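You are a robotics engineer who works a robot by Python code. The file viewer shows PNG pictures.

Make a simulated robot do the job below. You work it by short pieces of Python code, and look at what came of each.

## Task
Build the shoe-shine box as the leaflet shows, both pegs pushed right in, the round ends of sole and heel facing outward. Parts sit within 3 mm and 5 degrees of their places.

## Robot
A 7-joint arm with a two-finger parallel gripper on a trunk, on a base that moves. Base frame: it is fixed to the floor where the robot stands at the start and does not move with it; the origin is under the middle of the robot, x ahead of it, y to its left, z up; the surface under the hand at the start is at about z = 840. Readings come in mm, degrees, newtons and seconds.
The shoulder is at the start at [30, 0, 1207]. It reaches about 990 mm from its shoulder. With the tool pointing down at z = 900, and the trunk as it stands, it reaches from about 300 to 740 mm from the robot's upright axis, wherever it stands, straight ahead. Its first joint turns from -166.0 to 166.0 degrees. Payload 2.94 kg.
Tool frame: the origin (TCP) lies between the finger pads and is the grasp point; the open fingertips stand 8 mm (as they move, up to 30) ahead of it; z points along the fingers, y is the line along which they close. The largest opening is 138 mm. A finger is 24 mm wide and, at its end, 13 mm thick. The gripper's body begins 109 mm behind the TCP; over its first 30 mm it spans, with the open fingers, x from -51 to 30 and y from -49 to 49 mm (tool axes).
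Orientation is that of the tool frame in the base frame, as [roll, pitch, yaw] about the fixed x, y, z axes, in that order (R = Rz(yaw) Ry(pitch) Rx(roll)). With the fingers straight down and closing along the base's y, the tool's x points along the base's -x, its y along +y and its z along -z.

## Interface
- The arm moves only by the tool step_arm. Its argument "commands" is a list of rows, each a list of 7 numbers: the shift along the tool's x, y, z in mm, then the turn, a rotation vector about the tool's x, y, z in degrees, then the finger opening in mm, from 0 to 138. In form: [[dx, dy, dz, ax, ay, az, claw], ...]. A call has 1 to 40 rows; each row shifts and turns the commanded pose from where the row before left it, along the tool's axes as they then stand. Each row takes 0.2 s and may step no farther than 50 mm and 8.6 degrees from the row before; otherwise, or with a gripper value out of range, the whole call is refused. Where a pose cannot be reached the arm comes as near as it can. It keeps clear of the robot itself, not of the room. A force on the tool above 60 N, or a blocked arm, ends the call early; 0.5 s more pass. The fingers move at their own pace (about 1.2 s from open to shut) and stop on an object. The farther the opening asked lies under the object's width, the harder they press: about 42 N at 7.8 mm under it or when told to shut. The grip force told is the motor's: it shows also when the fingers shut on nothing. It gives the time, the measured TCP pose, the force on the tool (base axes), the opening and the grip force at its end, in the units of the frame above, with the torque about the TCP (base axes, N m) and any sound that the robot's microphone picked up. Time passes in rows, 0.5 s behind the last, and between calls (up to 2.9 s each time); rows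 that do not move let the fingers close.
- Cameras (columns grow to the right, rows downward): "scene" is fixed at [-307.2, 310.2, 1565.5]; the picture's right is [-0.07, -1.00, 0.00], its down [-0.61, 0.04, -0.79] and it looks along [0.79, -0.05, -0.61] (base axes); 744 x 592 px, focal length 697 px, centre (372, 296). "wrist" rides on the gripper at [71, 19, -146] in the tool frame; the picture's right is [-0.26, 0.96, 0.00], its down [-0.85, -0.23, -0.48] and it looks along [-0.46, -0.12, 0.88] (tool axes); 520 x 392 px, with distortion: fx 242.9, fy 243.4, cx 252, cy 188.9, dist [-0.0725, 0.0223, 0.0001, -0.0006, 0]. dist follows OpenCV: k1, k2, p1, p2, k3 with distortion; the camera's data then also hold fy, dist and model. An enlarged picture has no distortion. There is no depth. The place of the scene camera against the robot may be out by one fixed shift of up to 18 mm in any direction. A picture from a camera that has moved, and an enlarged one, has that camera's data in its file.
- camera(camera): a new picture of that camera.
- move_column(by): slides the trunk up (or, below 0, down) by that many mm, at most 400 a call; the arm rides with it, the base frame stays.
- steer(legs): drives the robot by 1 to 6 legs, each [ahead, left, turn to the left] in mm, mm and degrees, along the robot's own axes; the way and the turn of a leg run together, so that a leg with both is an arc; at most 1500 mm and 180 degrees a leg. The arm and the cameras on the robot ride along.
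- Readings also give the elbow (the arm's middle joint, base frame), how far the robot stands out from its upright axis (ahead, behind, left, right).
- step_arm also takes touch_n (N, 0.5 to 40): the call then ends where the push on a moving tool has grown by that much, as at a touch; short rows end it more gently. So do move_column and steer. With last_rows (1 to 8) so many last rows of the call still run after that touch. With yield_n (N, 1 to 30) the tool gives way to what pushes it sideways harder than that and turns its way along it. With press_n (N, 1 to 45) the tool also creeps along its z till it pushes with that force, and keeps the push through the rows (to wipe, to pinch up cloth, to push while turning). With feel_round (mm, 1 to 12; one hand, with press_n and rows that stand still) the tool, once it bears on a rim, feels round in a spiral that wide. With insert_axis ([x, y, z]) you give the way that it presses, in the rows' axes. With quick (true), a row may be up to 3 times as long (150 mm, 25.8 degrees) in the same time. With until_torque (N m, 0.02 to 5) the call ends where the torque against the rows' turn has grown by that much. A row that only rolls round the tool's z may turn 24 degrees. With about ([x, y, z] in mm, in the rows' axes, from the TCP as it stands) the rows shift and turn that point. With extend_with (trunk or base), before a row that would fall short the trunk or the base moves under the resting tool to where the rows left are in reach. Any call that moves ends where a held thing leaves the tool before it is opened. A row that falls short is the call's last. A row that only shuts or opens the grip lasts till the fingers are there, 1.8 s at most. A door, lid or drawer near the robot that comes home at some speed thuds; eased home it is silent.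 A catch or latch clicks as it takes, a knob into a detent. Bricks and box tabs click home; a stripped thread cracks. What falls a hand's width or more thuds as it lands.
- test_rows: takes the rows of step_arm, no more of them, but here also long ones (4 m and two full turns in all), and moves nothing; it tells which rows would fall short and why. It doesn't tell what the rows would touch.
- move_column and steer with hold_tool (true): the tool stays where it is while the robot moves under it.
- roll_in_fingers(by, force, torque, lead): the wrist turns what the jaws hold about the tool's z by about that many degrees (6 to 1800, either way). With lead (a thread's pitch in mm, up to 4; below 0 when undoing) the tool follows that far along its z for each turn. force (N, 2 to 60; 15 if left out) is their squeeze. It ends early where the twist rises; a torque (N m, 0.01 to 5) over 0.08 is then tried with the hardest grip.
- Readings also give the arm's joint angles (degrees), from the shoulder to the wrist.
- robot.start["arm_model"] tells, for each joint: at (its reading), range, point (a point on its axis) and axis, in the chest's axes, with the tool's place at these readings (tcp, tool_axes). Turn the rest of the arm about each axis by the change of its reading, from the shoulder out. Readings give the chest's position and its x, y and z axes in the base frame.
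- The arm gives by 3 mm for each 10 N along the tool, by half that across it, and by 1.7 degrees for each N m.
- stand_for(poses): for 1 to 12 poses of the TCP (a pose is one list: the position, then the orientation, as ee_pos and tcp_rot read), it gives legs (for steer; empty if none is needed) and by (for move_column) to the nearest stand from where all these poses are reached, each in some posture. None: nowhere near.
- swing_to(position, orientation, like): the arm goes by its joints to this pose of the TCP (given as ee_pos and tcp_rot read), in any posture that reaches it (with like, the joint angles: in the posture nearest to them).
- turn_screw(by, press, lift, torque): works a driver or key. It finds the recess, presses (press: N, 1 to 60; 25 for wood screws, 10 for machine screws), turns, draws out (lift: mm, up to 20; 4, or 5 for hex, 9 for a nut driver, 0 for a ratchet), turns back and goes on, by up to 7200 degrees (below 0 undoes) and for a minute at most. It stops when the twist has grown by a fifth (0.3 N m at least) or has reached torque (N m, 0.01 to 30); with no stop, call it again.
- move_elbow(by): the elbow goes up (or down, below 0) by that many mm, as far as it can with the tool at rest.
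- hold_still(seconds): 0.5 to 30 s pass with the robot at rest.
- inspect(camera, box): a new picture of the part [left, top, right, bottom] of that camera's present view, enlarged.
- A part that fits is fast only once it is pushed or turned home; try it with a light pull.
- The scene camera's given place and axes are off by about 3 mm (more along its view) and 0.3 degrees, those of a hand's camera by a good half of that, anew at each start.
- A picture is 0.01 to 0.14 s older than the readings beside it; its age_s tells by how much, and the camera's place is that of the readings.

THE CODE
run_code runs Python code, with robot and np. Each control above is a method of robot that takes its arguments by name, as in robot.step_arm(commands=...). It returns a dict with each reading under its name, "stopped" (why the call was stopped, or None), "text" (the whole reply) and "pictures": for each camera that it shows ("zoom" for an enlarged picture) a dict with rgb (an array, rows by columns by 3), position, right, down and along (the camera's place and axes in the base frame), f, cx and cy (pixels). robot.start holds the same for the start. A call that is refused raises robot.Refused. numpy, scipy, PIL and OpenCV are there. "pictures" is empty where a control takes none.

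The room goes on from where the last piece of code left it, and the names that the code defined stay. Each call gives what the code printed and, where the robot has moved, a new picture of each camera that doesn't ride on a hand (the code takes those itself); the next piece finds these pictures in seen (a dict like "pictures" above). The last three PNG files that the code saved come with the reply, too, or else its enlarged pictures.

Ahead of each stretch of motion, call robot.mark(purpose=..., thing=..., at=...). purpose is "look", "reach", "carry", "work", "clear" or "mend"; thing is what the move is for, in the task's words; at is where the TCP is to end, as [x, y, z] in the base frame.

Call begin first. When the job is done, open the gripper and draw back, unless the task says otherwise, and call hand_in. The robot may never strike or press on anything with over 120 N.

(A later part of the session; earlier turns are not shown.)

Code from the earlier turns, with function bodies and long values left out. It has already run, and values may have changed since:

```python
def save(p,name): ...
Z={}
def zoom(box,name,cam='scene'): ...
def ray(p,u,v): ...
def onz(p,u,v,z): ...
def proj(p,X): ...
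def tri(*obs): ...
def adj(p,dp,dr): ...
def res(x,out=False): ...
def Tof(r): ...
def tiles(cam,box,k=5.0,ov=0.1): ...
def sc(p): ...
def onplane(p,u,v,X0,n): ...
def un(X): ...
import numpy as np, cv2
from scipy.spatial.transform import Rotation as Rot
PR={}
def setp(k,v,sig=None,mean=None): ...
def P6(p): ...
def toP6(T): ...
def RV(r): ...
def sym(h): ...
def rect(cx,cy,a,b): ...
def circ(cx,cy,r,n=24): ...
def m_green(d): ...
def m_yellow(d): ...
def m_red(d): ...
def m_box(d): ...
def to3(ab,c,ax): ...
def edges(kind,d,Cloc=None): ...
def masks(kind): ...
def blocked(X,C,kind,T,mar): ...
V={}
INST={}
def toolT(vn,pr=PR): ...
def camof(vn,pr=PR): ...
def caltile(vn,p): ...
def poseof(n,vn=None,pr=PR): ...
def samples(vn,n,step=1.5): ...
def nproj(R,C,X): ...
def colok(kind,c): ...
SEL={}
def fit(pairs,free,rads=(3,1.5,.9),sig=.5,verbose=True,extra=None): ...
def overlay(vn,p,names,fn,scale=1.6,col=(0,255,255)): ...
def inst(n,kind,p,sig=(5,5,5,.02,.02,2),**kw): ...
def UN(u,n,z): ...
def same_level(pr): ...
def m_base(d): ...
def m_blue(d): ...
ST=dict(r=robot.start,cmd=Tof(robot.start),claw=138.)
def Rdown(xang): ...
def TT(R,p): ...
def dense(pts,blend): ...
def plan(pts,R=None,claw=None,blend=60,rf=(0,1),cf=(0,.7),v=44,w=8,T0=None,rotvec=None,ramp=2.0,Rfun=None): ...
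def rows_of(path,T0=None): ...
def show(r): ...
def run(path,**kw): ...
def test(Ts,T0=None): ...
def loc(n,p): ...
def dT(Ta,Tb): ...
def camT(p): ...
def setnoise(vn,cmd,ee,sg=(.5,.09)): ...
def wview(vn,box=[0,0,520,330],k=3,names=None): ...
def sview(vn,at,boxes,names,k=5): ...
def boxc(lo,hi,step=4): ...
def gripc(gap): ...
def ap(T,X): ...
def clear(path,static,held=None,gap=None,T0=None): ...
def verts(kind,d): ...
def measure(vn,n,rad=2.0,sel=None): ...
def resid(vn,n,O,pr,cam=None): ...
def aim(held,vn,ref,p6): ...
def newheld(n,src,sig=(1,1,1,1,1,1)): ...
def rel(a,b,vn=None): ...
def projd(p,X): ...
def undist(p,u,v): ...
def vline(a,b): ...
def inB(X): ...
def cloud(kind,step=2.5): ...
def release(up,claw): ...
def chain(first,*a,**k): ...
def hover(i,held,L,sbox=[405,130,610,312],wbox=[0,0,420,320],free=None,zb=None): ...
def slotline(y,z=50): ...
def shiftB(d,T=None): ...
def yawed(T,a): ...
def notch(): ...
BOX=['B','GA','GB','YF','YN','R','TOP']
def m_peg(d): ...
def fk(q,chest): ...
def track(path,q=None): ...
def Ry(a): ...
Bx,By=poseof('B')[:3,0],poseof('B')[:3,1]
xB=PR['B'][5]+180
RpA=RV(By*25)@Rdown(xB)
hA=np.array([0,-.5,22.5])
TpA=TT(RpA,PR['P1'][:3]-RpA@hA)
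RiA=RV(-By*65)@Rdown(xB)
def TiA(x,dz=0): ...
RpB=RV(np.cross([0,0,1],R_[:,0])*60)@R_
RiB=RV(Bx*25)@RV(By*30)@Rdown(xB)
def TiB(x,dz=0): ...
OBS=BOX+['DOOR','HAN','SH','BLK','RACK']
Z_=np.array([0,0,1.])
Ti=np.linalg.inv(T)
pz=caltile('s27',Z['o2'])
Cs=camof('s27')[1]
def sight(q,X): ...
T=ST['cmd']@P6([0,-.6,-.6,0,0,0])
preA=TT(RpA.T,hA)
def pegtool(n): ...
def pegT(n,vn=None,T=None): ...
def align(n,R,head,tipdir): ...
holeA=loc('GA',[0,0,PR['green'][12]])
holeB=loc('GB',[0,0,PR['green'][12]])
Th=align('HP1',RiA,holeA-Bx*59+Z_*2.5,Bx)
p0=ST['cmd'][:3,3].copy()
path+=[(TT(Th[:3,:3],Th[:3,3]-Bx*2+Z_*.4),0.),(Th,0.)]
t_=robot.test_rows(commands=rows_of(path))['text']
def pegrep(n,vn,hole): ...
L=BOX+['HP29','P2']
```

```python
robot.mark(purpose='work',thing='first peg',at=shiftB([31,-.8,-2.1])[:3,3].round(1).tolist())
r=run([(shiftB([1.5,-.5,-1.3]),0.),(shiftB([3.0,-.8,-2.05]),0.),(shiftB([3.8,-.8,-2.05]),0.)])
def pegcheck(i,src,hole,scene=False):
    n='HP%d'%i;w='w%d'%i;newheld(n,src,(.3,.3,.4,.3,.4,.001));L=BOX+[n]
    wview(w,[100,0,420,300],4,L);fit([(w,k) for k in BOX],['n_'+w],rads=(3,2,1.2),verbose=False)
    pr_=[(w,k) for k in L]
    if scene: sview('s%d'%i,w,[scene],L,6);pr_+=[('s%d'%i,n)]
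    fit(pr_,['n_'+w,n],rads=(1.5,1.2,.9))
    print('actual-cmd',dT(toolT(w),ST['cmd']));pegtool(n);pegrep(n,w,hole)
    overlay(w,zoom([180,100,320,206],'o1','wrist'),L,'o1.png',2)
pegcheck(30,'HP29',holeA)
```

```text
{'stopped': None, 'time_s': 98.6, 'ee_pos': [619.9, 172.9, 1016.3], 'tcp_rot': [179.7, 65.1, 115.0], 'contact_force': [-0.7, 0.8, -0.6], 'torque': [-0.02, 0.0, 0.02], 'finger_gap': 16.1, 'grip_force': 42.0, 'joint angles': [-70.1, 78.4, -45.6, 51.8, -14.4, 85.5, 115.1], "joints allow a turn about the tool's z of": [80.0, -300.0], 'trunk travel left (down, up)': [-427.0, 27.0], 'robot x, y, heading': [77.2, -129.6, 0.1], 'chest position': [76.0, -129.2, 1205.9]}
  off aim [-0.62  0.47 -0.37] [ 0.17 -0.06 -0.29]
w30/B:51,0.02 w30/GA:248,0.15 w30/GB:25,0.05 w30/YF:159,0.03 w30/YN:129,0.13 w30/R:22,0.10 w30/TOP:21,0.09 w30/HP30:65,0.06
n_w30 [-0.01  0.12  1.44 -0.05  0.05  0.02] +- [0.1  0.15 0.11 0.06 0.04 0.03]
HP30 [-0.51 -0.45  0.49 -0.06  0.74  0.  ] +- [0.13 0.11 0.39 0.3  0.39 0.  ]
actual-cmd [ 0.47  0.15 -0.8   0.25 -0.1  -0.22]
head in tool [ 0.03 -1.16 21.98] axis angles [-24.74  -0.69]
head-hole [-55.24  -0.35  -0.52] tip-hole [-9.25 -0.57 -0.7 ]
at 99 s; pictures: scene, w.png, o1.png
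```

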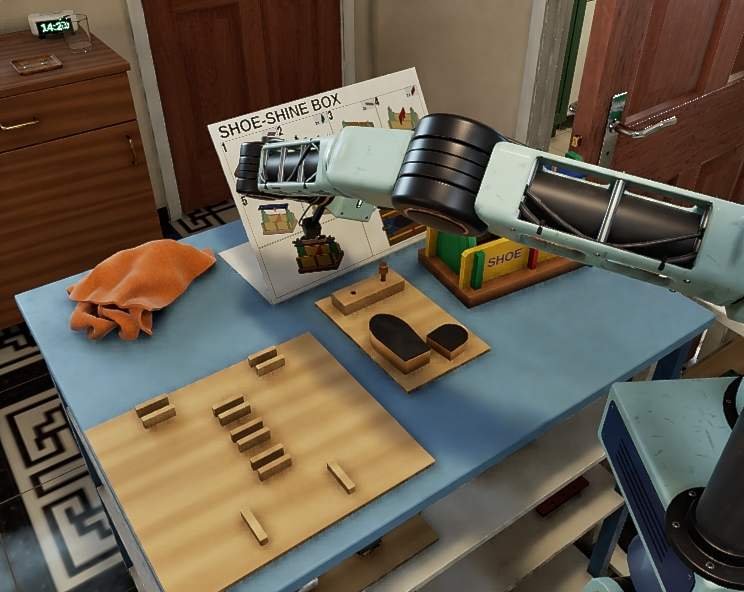

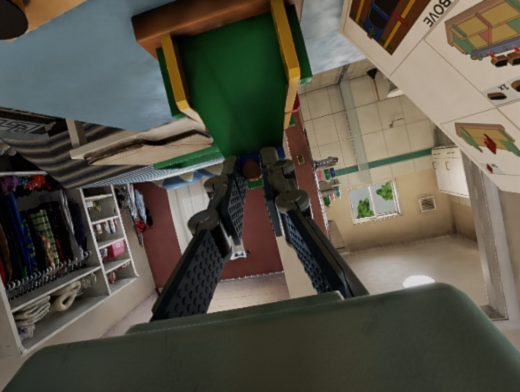

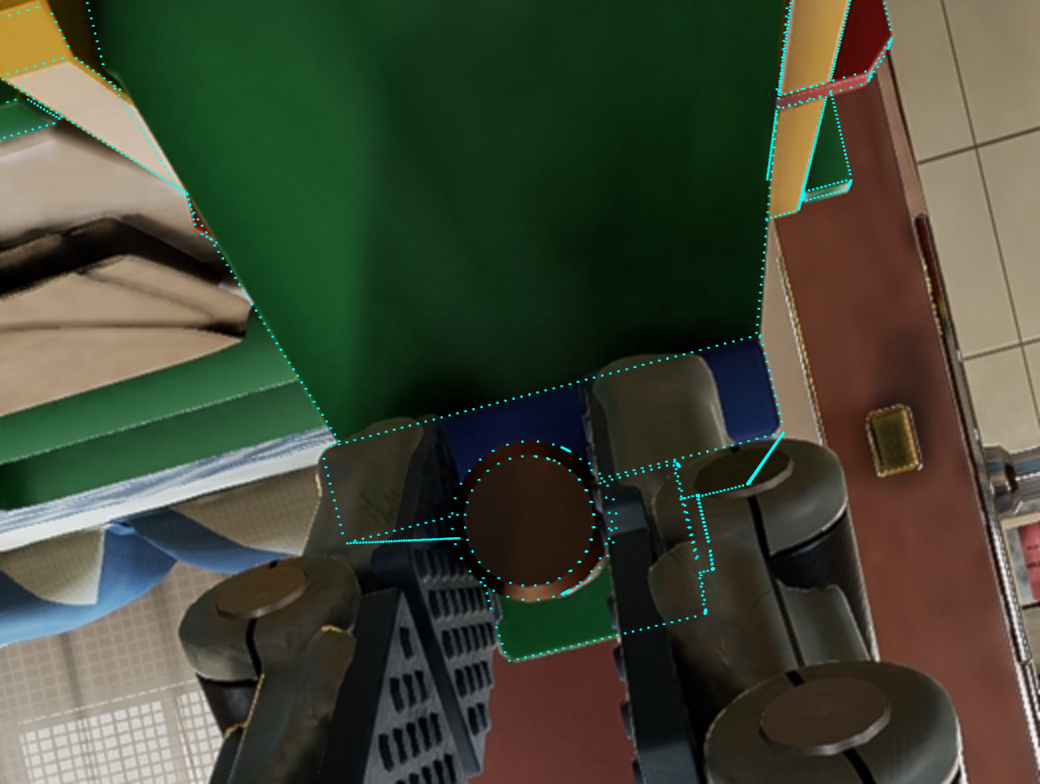

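```python
r=run([(shiftB([d,.45,.55]),0.) for d in(.7,2,3.5,5.5,8.5,12,16,20,23,25.5,27,28.2,29,29.6)],touch_n=3.5);print(r['text'])
pegcheck(31,'HP30',holeA)
```

```text
{'stopped': None, 'time_s': 101.9, 'ee_pos': [632.3, 145.2, 1016.9], 'tcp_rot': [179.5, 65.0, 115.0], 'contact_force': [-0.2, 0.3, 0.7], 'torque': [0.0, 0.02, 0.01], 'finger_gap': 16.1, 'grip_force': 42.0, 'joint angles': [-69.9, 76.5, -46.2, 57.4, -15.2, 80.7, 114.9], "joints allow a turn about the tool's z of": [80.0, -300.0], 'trunk travel left (down, up)': [-427.0, 27.0], 'robot x, y, heading': [77.2, -129.6, 0.1], 'chest position': [75.9, -129.1, 1205.8]}
  off aim [-1.1  -0.57 -0.32] [ 0.3 -0.1 -0.1]
time_s: 101.9
ee_pos: [632.3, 145.2, 1016.9]
tcp_rot: [179.5, 65.0, 115.0]
contact_force: [-0.2, 0.3, 0.7]
torque: [0.0, 0.02, 0.01]
finger_gap: 16.1
grip_force: 42.0
joint angles: [-69.9, 76.5, -46.2, 57.4, -15.2, 80.7, 114.9]
elbow: [250.6, 194.7, 1269.6]
joints allow a turn about the tool's z of: [80.0, -300.0]
trunk travel left (down, up): [-427.0, 27.0]
robot x, y, heading: [77.2, -129.6, 0.1]
stands out: [588.0, 283.0, 551.0, 283.0]
chest position: [75.9, -129.1, 1205.8]
chest axes: [[1.0, 0.0, 0.0], [0.0, 1.0, -0.0001], [0.0, 0.0001, 1.0]]
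w31/B:38,0.28 w31/GA:224,0.17 w31/GB:31,0.13 w31/YF:118,0.03 w31/YN:128,0.12 w31/R:25,0.08 w31/TOP:51,0.18 w31/HP31:63,0.07
n_w31 [ 1.07  0.16  0.2  -0.14 -0.12  0.06] +- [0.09 0.14 0.08 0.06 0.04 0.03]
HP31 [-0.42 -0.44  0.53 -0.07  0.75  0.  ] +- [0.12 0.11 0.39 0.3  0.39 0.  ]
actual-cmd [ 0.03  0.67 -0.48  0.19 -0.24 -0.15]
head in tool [ 0.02 -1.07 21.92] axis angles [-24.74  -0.71]
head-hole [-26.32   0.05   0.43] tip-hole [19.68 -0.13  0.34]
at 102 s; pictures: scene, w.png, o1.png
```

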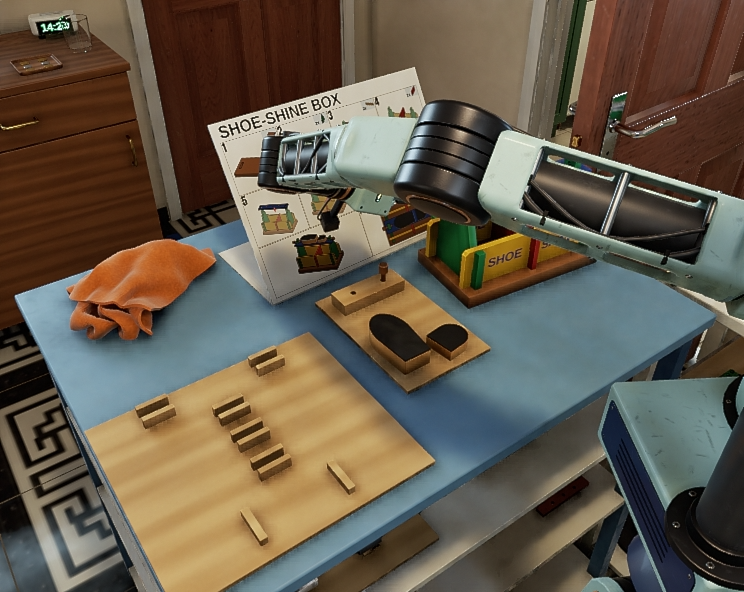

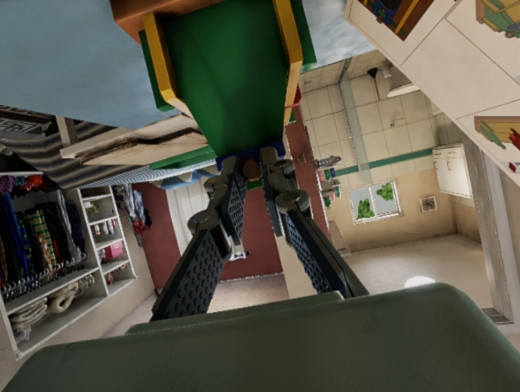

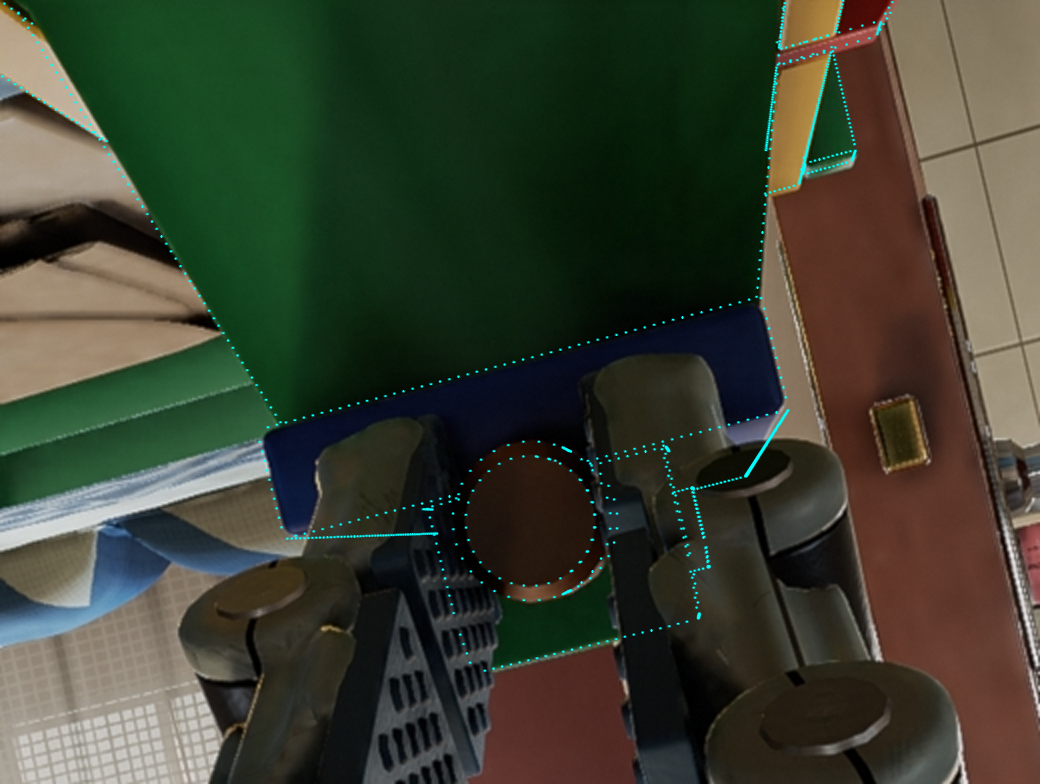

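```python
sview('s31','w31',[[410,140,610,312]],BOX,6)
for n in('GA','TOP'): INST[n+'t']=dict(INST[n]);setp(n+'t',PR[n].copy(),(2,.3,.2,1,.1,.3))
SEL[('s31','GAt')]=lambda X:X[:,2]<70
V['s31']['inst']=V['w31']['inst']=['B','GAt','GB','YF','YN','R','TOPt','HP31']
OB=fit([('w31',n) for n in['B','GAt','YF','YN','R','TOPt']]+[('s31','GAt')],['n_w31','GAt','TOPt'],rads=(1.5,1,.9));print(PR['GA'],PR['TOP']);pegrep('HP31','w31',holeA)
V['s31']['inst']=BOX
overlay('s31',zoom([545,135,615,191],'o2'),BOX,'o2.png');overlay('s31',zoom([410,210,520,298],'o1'),BOX,'o1.png');None
```

```text
w31/B:36,0.04 w31/GAt:227,0.08 w31/YF:121,0.06 w31/YN:133,0.13 w31/R:26,0.08 w31/TOPt:51,0.04 s31/GAt:190,0.11
n_w31 [ 1.31 -0.11  0.34 -0.11 -0.04  0.08] +- [0.13 0.17 0.11 0.07 0.05 0.05]
GAt [-114.92    0.25    0.38    0.48   -0.07   90.12] +- [0.16 0.07 0.09 0.15 0.06 0.08]
TOPt [  1.05  -0.21 137.1    0.16   0.02  -0.03] +- [0.85 0.28 0.17 0.38 0.08 0.14]
[-115.09    0.18    0.29   -0.02   -0.09   90.01] [ -0.15  -0.21 137.05  -0.01  -0.01  -0.05]
head-hole [-25.99   0.15   0.54] tip-hole [20.01 -0.    0.41]
at 102 s; pictures: o2.png, o1.png
```

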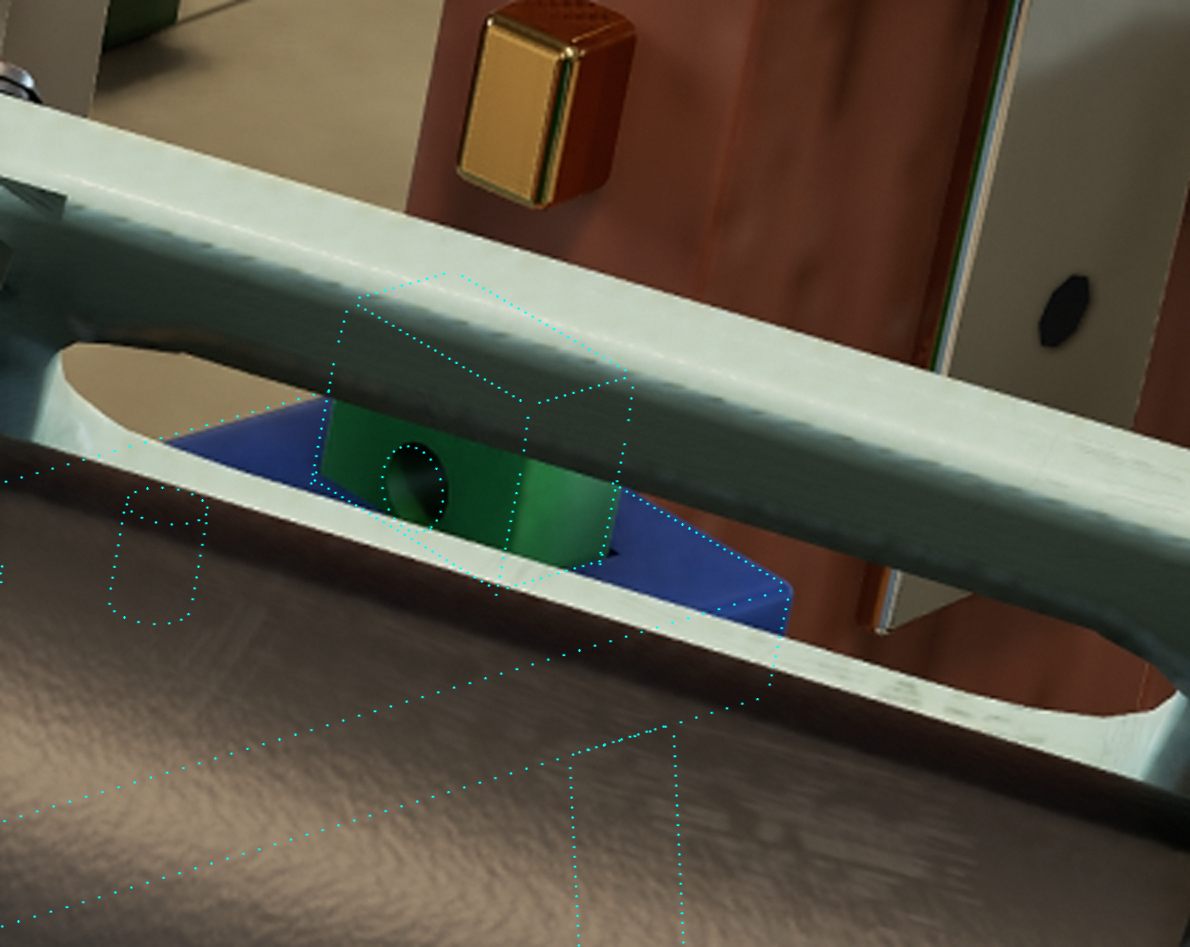

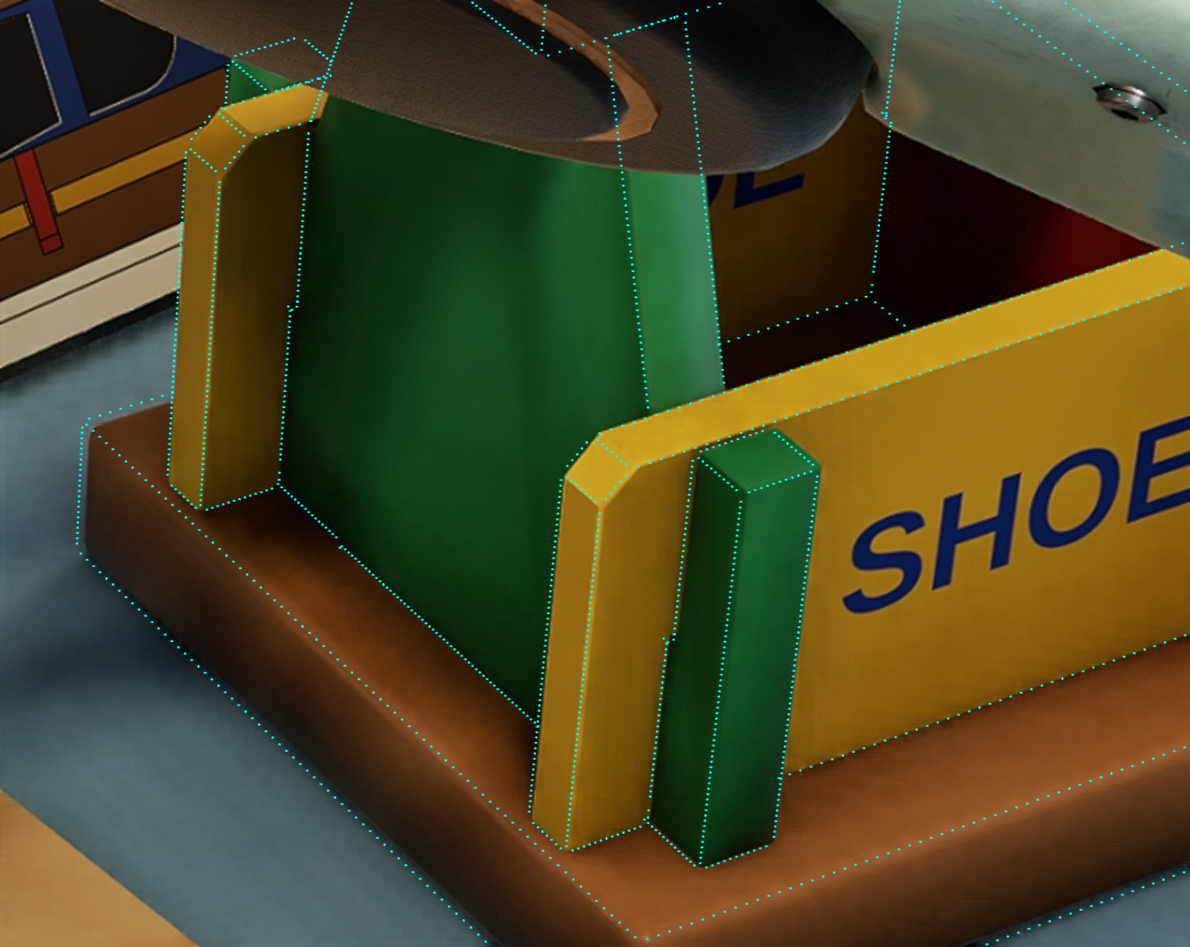

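```python
inst('PA','peg',[-142,0,141.2,0,-90,0],(2,.5,.5,.001,2,2),parent='B')
p0=ST['cmd'][:3,3].copy()
hB=np.array([6.5,-1.0,24]);TpB=TT(RpB,PR['P2'][:3]-RpB@hB)
robot.mark(purpose='clear',thing='first peg',at=p0.round(1).tolist())
r=run([(ST['cmd'].copy(),36.)])
path=plan([p0-Bx*62+Z_*8,TpB[:3,3]-RpB[:,2]*38+Z_*28,TpB[:3,3]],RpB,blend=[36,28],rf=(.15,.85),ramp=3,v=30)
clear(path,OBS+['PA','P2']);t_=robot.test_rows(commands=rows_of(path))['text'];print(t_,track(path)[-1]);assert t_.startswith('every')
robot.mark(purpose='reach',thing='second peg',at=TpB[:3,3].round(1).tolist())
r=run(path)
L=BOX+['PA','P2']
wview('w32',[60,60,400,320],4,L);sview('s32','w32',[[335,245,405,311],[410,140,610,312]],L,6)
OB=fit([('w32',n) for n in BOX+['P2']],['n_w32'],rads=(3,2,1.2,.9))
print('actual-cmd',dT(toolT('w32'),ST['cmd']),'P2 in tool',toP6(np.linalg.inv(toolT('w32'))@poseof('P2')))
overlay('w32',zoom([120,110,380,306],'o1','wrist'),L,'o1.png',2);overlay('s32',zoom([340,170,500,297],'o2'),L,'o2.png');None
```

```text
{'stopped': None, 'time_s': 102.6, 'ee_pos': [632.3, 145.3, 1017.0], 'tcp_rot': [179.5, 65.0, 115.0], 'contact_force': [-0.3, 0.2, 0.2], 'mean force': [0.31, -0.02, -0.02], 'torque': [0.0, 0.01, -0.04], 'finger_gap': 36.6, 'grip_force': 0.0, 'joint angles': [-69.9, 76.5, -46.2, 57.4, -15.2, 80.8, 114.9], "joints allow a turn about the tool's z of": [80.0, -300.0], 'trunk travel left (down, up)': [-427.0, 27.0], 'robot x, y, heading': [77.2, -129.6, 0.1], 'chest position': [75.9, -129.2, 1205.9]}
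  off aim [-1.1  -0.47 -0.22] [ 0.3 -0.1 -0.1]
clear 4 10 24 42 54 99 46 28 11 9 9
every row is in reach [-91.19  76.47 -48.01  90.71 -29.61  28.18 121.31]
{'stopped': None, 'time_s': 105.3, 'ee_pos': [602.4, 236.6, 910.5], 'tcp_rot': [179.9, 59.7, 159.6], 'contact_force': [-0.4, 0.7, -0.2], 'torque': [-0.03, 0.01, -0.01], 'finger_gap': 36.6, 'grip_force': 0.0, 'joint angles': [-91.7, 76.9, -48.9, 90.6, -26.8, 27.8, 119.3], "joints allow a turn about the tool's z of": [120.0, -320.0], 'trunk travel left (down, up)': [-427.0, 27.0], 'robot x, y, heading': [77.2, -129.6, 0.1], 'chest position': [75.9, -129.2, 1205.8]}
  off aim [-1.57  1.21 -0.51] [ 0.15  0.26 -0.31]
w32/B:26,0.07 w32/GA:201,0.18 w32/GB:143,0.41 w32/YF:23,0.16 w32/YN:126,0.03 w32/R:58,0.03 w32/TOP:99,0.15 w32/P2:96,0.08
n_w32 [ 0.32  0.3   0.68 -0.09 -0.14  0.03] +- [0.1  0.11 0.07 0.03 0.03 0.01]
actual-cmd [-0.32  1.47 -0.64  0.21  0.2  -0.17] P2 in tool [   5.43   -2.26   24.4  -149.73  -53.99  144.09]
at 105 s; pictures: scene, w.png, o1.png, o2.png
```

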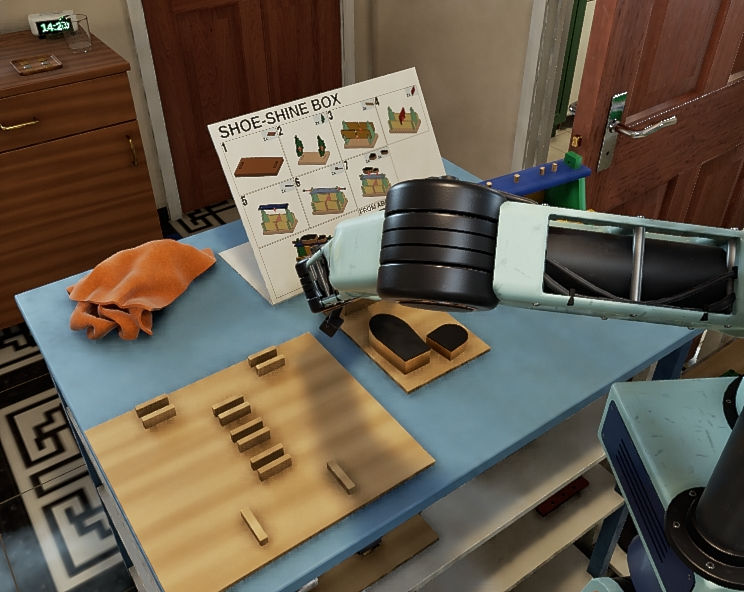

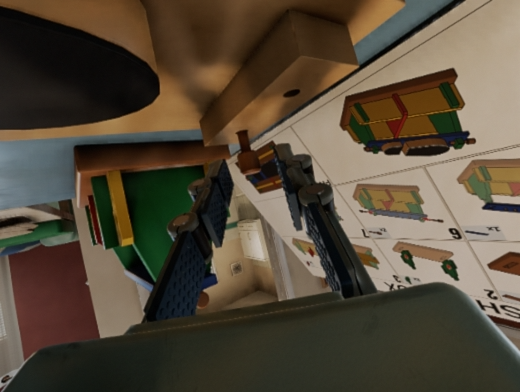

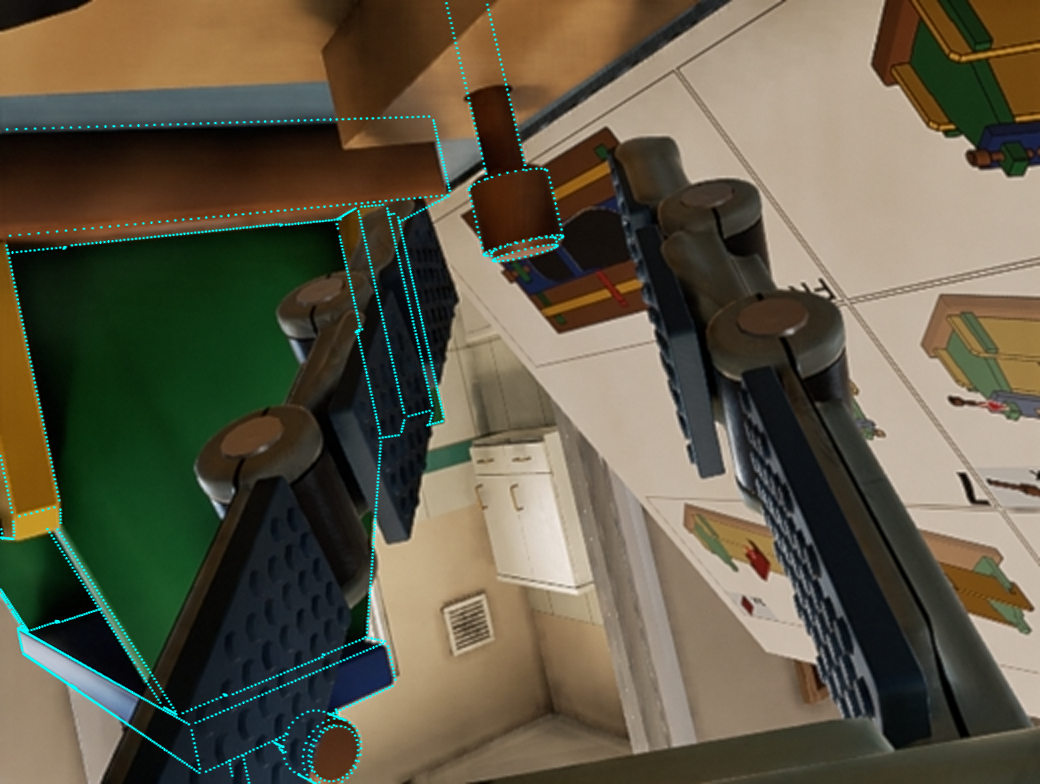

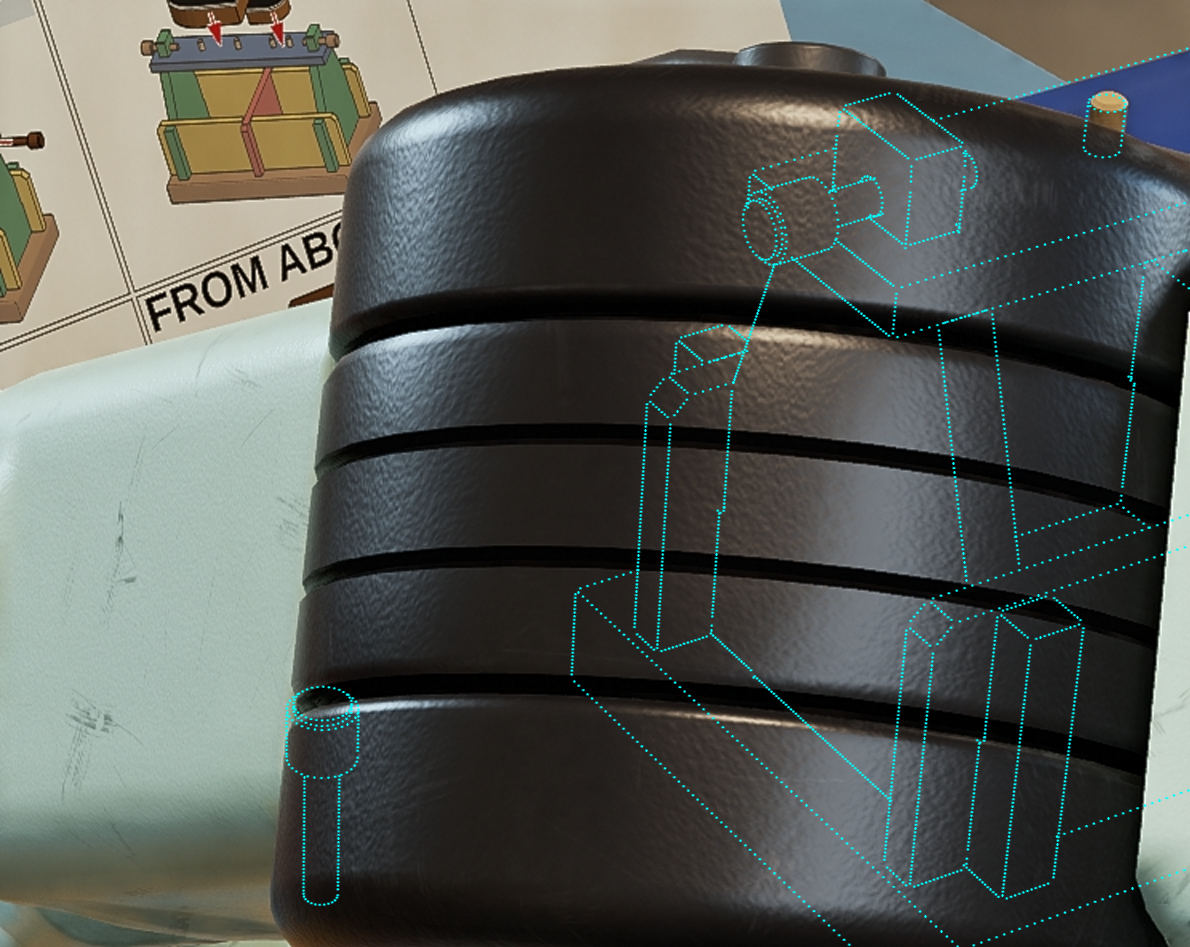

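```python
T=ST['cmd']@P6([-1.4,-1.0,.2,0,0,0])
r=run([(T,0.)])
preB=TT(RpB.T,[7,-1,24]);inst('HP2','peg',np.zeros(6),(1.5,1.5,1.5,2,2,.001),parent='tool',pre=preB)
L=BOX+['PA','HP2'];wview('w33',[60,60,330,320],4,L);SEL[('w33','HP2')]=lambda X:X[:,2]>-21
OB=fit([('w33',n) for n in BOX+['HP2']],['n_w33','HP2'],rads=(2.5,1.5,1,.8));pegtool('HP2');print(toP6(pegT('HP2','w33')),PR['P2'])
overlay('w33',zoom([200,110,310,193],'o1','wrist'),['HP2'],'o1.png',2)
Th=align('HP2',RiB,holeB+Bx*59+Z_*2.5,-Bx);p0=ST['cmd'][:3,3].copy()
path=plan([p0+Z_*120,loc('B',[-170,-115,205]),loc('B',[150,-120,190]),Th[:3,3]+Bx*10+Z_*6-By*30,Th[:3,3]+Bx*4+Z_*1.5],Th[:3,:3],blend=[60,90,60,25],rf=(.085,.85),ramp=3.5)
path+=[(TT(Th[:3,:3],Th[:3,3]+Bx*1.5+Z_*.4),0.),(Th,0.)]
clear(path,OBS+['PA'],'HP2',16);print(robot.test_rows(commands=rows_of(path))['text']);Q=track(path);print(Q.round())
print([inB(fk(q,np.array(ST['r']['chest position']))[1][[3,5]]).tolist() for q in Q[-6:]])
```

```text
{'stopped': None, 'time_s': 106.2, 'ee_pos': [602.8, 235.0, 912.1], 'tcp_rot': [179.9, 59.7, 159.6], 'contact_force': [-0.3, 0.4, -0.9], 'torque': [-0.01, -0.03, 0.02], 'finger_gap': 15.6, 'grip_force': 15.6, 'joint angles': [-91.8, 76.8, -49.0, 90.9, -26.8, 27.7, 119.2], "joints allow a turn about the tool's z of": [120.0, -320.0], 'trunk travel left (down, up)': [-427.0, 27.0], 'robot x, y, heading': [77.2, -129.6, 0.1], 'chest position': [75.9, -129.2, 1205.8]}
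  off aim [-1.65  0.85 -0.02] [ 0.15  0.26 -0.31]
w33/B:26,0.03 w33/GA:185,0.21 w33/GB:140,0.40 w33/YF:45,0.13 w33/YN:125,0.04 w33/R:56,0.03 w33/TOP:93,0.14 w33/HP2:90,0.06
n_w33 [-0.14 -0.67  0.61 -0.15 -0.17 -0.02] +- [0.11 0.15 0.13 0.04 0.03 0.01]
HP2 [ 0.01 -0.23  0.04 -0.28 -0.53  0.  ] +- [1.03 0.52 0.2  0.7  1.05 0.  ]
head in tool [ 6.92 -1.21 24.06] axis angles [59.41 -0.08]
[619.8  228.59 893.27  -0.08  -0.33  -0.17] [620.11 228.45 893.38  -0.05  -0.26   0.  ]
clear 22/2 41/3 99/35 99/99 49/99 55/99 99/99 99/99 99/99 99/99 99/99 99/99 99/99 99/99 99/99 48/58 38/27 35/8 30/5 29/4 30/3 30/3
every row is in reach
[[-92.  76. -49.  91. -27.  28. 119.]
 [-92.  74. -50.  93. -28.  28. 118.]
 [-93.  70. -51.  94. -28.  29. 115.]
 [-93.  61. -51.  98. -29.  28. 112.]
 [-94.  51. -52. 106. -29.  25. 110.]
 [-95.  41. -54. 116. -29.  20. 109.]
 [-92.  31. -54. 123. -29.  16. 106.]
 [-83.  22. -50. 128. -28.  13. 100.]
 [-61.  14. -35. 129. -19.  12.  85.]
 [-27.  11.  -9. 128.   5.  14.  55.]
 [ -4.  14.   5. 125.  25.  20.  31.]
 [  8.  18.   8. 119.  35.  30.  19.]
 [ 15.  23.   7. 112.  38.  40.  14.]
 [ 20.  30.   6. 103.  38.  51.  13.]
 [ 24.  38.   5.  92.  38.  61.  14.]
 [ 25.  46.   4.  78.  38.  69.  18.]
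 [ 24.  54.   4.  65.  37.  73.  22.]
 [ 22.  60.   3.  55.  36.  76.  26.]
 [ 21.  63.   3.  49.  36.  77.  28.]
 [ 20.  64.   3.  47.  36.  78.  29.]
 [ 20.  64.   3.  48.  36.  77.  29.]
 [ 20.  63.   3.  49.  36.  77.  29.]]
[[[98.0, -385.8, 524.4], [326.6, -158.1, 384.7]], [[104.9, -368.0, 491.7], [337.0, -129.8, 377.8]], [[105.1, -357.2, 473.9], [336.0, -111.4, 374.6]], [[104.6, -353.7, 468.2], [334.8, -105.3, 373.7]], [[103.6, -353.8, 470.4], [332.3, -105.3, 372.6]], [[102.9, -353.8, 471.7], [330.8, -105.3, 372.2]]]
at 106 s; pictures: scene, w.png, o1.png
```

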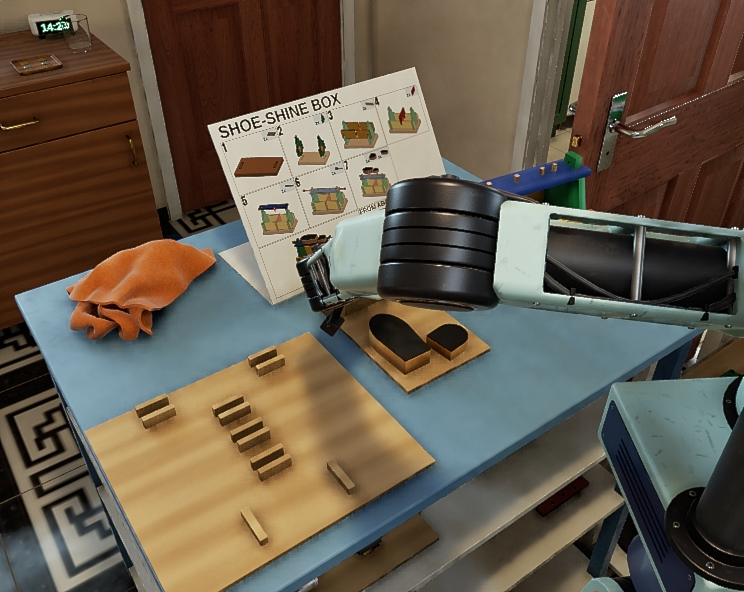

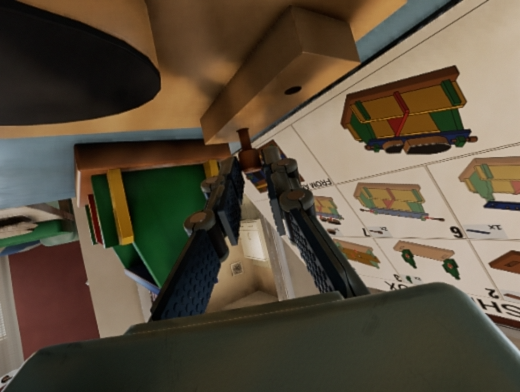

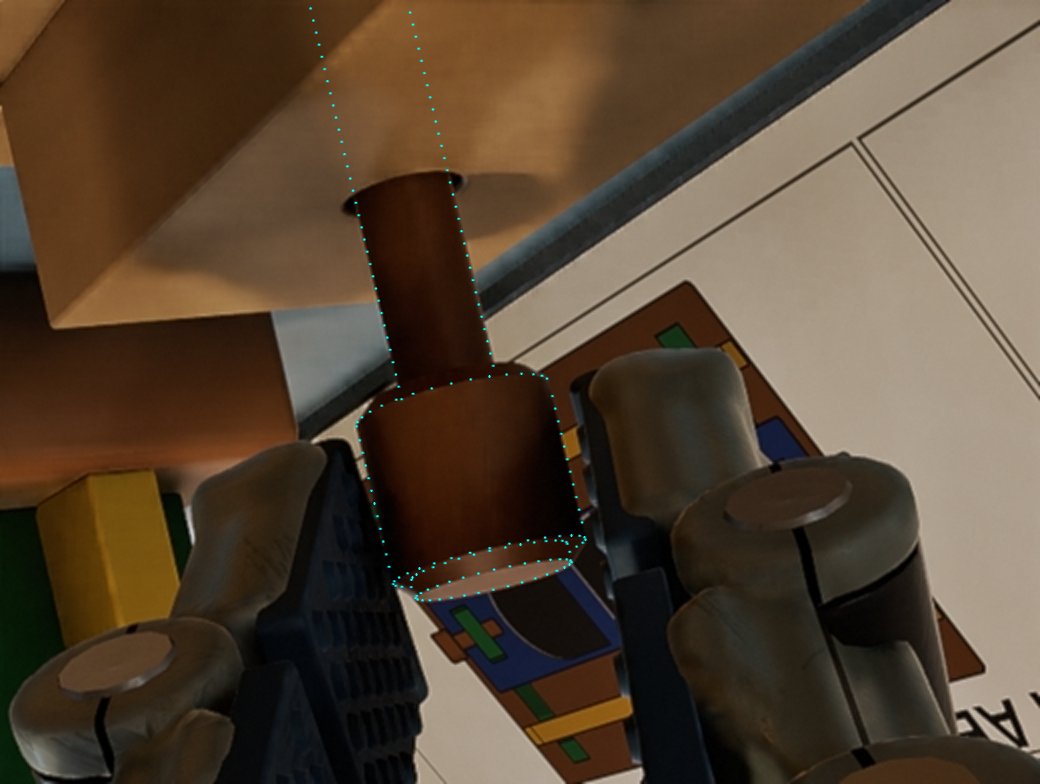

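```python
wview('w33',[60,60,330,320],4,L)
OB=fit([('w33',n) for n in BOX+['HP2']],['n_w33','HP2'],rads=(2.5,1.5,1,.8));pegtool('HP2')
overlay('w33',zoom([200,110,310,193],'o1','wrist'),['HP2'],'o1.png',2)
Th=align('HP2',RiB,holeB+Bx*59+Z_*2.5,-Bx);R0=ST['cmd'][:3,:3];rv=Rot.from_matrix(Th[:3,:3]@R0.T).as_rotvec()
Rf=lambda a:RV(-Bx*24*np.sin(np.pi*a))@Rot.from_rotvec(rv*a).as_matrix()@R0
path=plan([p0+Z_*150,loc('B',[-170,-70,215]),loc('B',[160,-80,200]),Th[:3,3]+Bx*10+Z_*10-By*22,Th[:3,3]+Bx*4+Z_*2],Th[:3,:3],blend=[60,90,60,25],rf=(.085,.88),ramp=3.5,Rfun=Rf,v=38,w=7.5)
path+=[(TT(Th[:3,:3],Th[:3,3]+Bx*1.5+Z_*.6),0.),(Th,0.)]
clear(path,OBS+['PA'],'HP2',16);print(robot.test_rows(commands=rows_of(path))['text']);Q=track(path);print(Q.round())
```

```text
w33/B:27,0.04 w33/GA:187,0.21 w33/GB:140,0.40 w33/YF:45,0.13 w33/YN:125,0.03 w33/R:57,0.03 w33/TOP:94,0.15 w33/HP2:91,0.05
n_w33 [-0.14 -0.67  0.6  -0.15 -0.17 -0.02] +- [0.11 0.14 0.13 0.04 0.03 0.01]
HP2 [ 0.01 -0.22  0.06 -0.35 -0.61  0.  ] +- [1.03 0.51 0.19 0.67 0.98 0.  ]
head in tool [ 6.91 -1.2  24.04] axis angles [59.3  -0.11]
clear 21/1 36/0 92/25 99/99 99/99 59/99 55/99 53/57 47/56 40/54 41/58 49/59 47/59 47/58 46/58 46/57 45/57 39/55 41/44 39/24 36/12 31/6 29/5 30/3 30/3
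every row is in reach
[[-92.  76. -49.  91. -27.  28. 119.]
 [-92.  74. -50.  92. -28.  28. 118.]
 [-93.  71. -51.  94. -28.  29. 116.]
 [-91.  63. -49.  95. -28.  31. 110.]
 [-86.  53. -45.  95. -27.  35. 101.]
 [-81.  45. -40.  96. -24.  38.  93.]
 [-75.  38. -36.  98. -20.  41.  86.]
 [-69.  33. -33.  99. -15.  43.  80.]
 [-62.  30. -30.  99. -10.  46.  73.]
 [-54.  29. -27.  99.  -4.  49.  66.]
 [-46.  29. -25.  97.   3.  52.  59.]
 [-38.  29. -23.  96.   9.  54.  53.]
 [-30.  30. -22.  94.  16.  56.  47.]
 [-22.  31. -20.  93.  23.  58.  41.]
 [-14.  32. -19.  92.  29.  60.  34.]
 [ -6.  35. -17.  90.  36.  62.  27.]
 [  2.  38. -15.  86.  42.  66.  21.]
 [  8.  42. -14.  81.  46.  71.  18.]
 [ 13.  49. -12.  72.  49.  76.  16.]
 [ 15.  56. -12.  62.  49.  79.  19.]
 [ 15.  61. -12.  53.  49.  81.  22.]
 [ 15.  64. -12.  49.  49.  82.  24.]
 [ 14.  64. -12.  47.  49.  82.  25.]
 [ 14.  64. -12.  48.  49.  81.  25.]
 [ 14.  64. -12.  49.  49.  81.  24.]]
at 106 s; pictures: scene, w.png, o1.png
```

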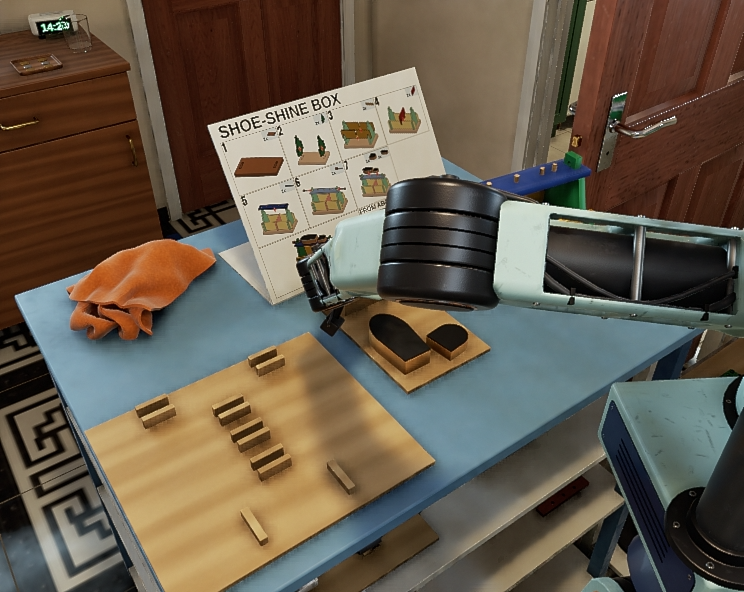

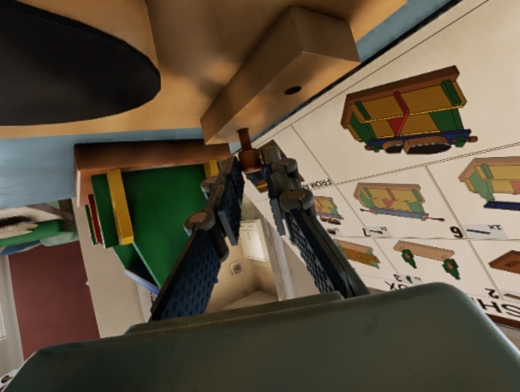

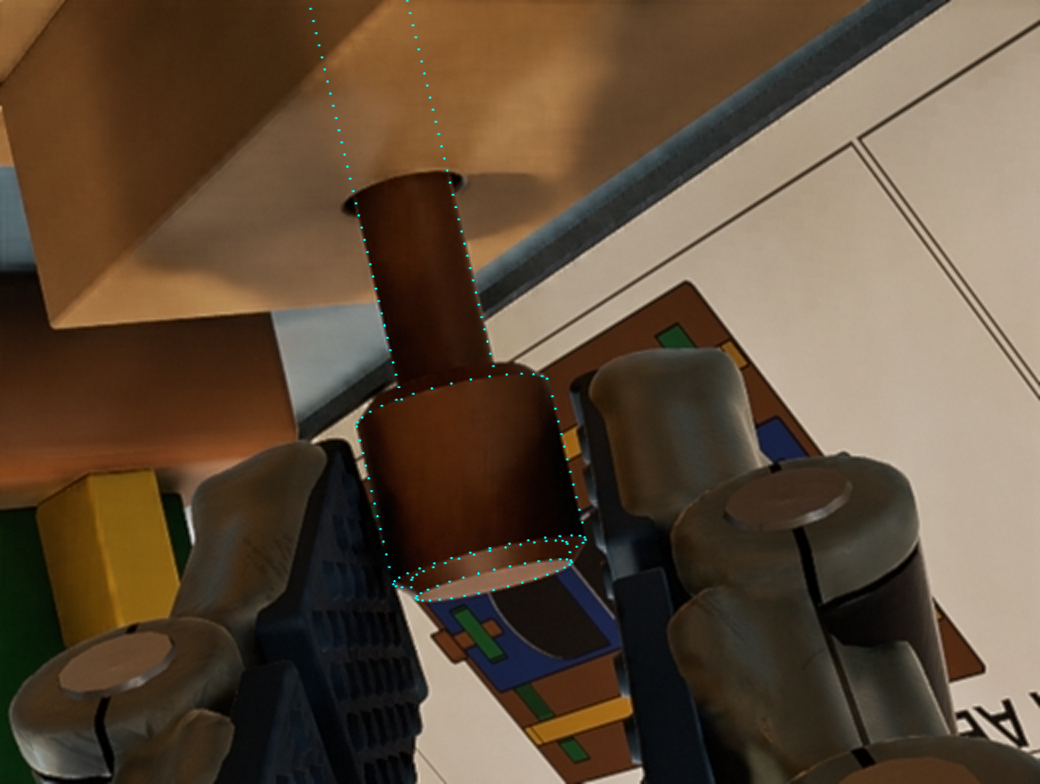

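```python
robot.mark(purpose='carry',thing='second peg',at=TiB(142.5)[:3,3].round(1).tolist())
r=run([(ST['cmd'].copy(),0.)]+plan([p0+Z_*34],v=20))
newheld('HP34','HP2',(1,1,1,2,2,.001));L=BOX+['PA','HP34'];wview('w34',[60,40,330,320],4,L)
OB=fit([('w34',n) for n in BOX+['HP34']],['n_w34','HP34'],rads=(2.5,1.5,1,.8));pegtool('HP34')
overlay('w34',zoom([180,90,320,196],'o1','wrist'),['HP34'],'o1.png',2);None
```

```text
{'stopped': None, 'time_s': 107.5, 'ee_pos': [602.4, 233.4, 946.5], 'tcp_rot': [179.9, 59.7, 159.7], 'contact_force': [0.0, -0.5, 0.1], 'torque': [0.01, 0.01, -0.01], 'finger_gap': 15.6, 'grip_force': 41.6, 'joint angles': [-92.4, 72.5, -50.0, 93.1, -27.5, 28.3, 116.6], "joints allow a turn about the tool's z of": [120.0, -310.0], 'trunk travel left (down, up)': [-427.0, 27.0], 'robot x, y, heading': [77.2, -129.6, 0.1], 'chest position': [75.9, -129.2, 1205.8]}
  off aim [-2.05 -0.75  0.38] [ 0.15  0.26 -0.21]
w34/B:36,0.05 w34/GA:251,0.17 w34/GB:173,0.40 w34/YF:103,0.08 w34/YN:149,0.04 w34/R:93,0.13 w34/TOP:51,0.16 w34/HP34:127,0.07
n_w34 [ 0.69  0.25  0.44  0.04 -0.12  0.03] +- [0.09 0.09 0.12 0.03 0.04 0.01]
HP34 [-0.28  0.35  0.08 -0.71  0.05  0.  ] +- [0.66 0.35 0.15 0.4  0.6  0.  ]
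head in tool [ 7.12 -0.77 23.63] axis angles [59.8  -0.68]
at 108 s; pictures: scene, w.png, o1.png
```

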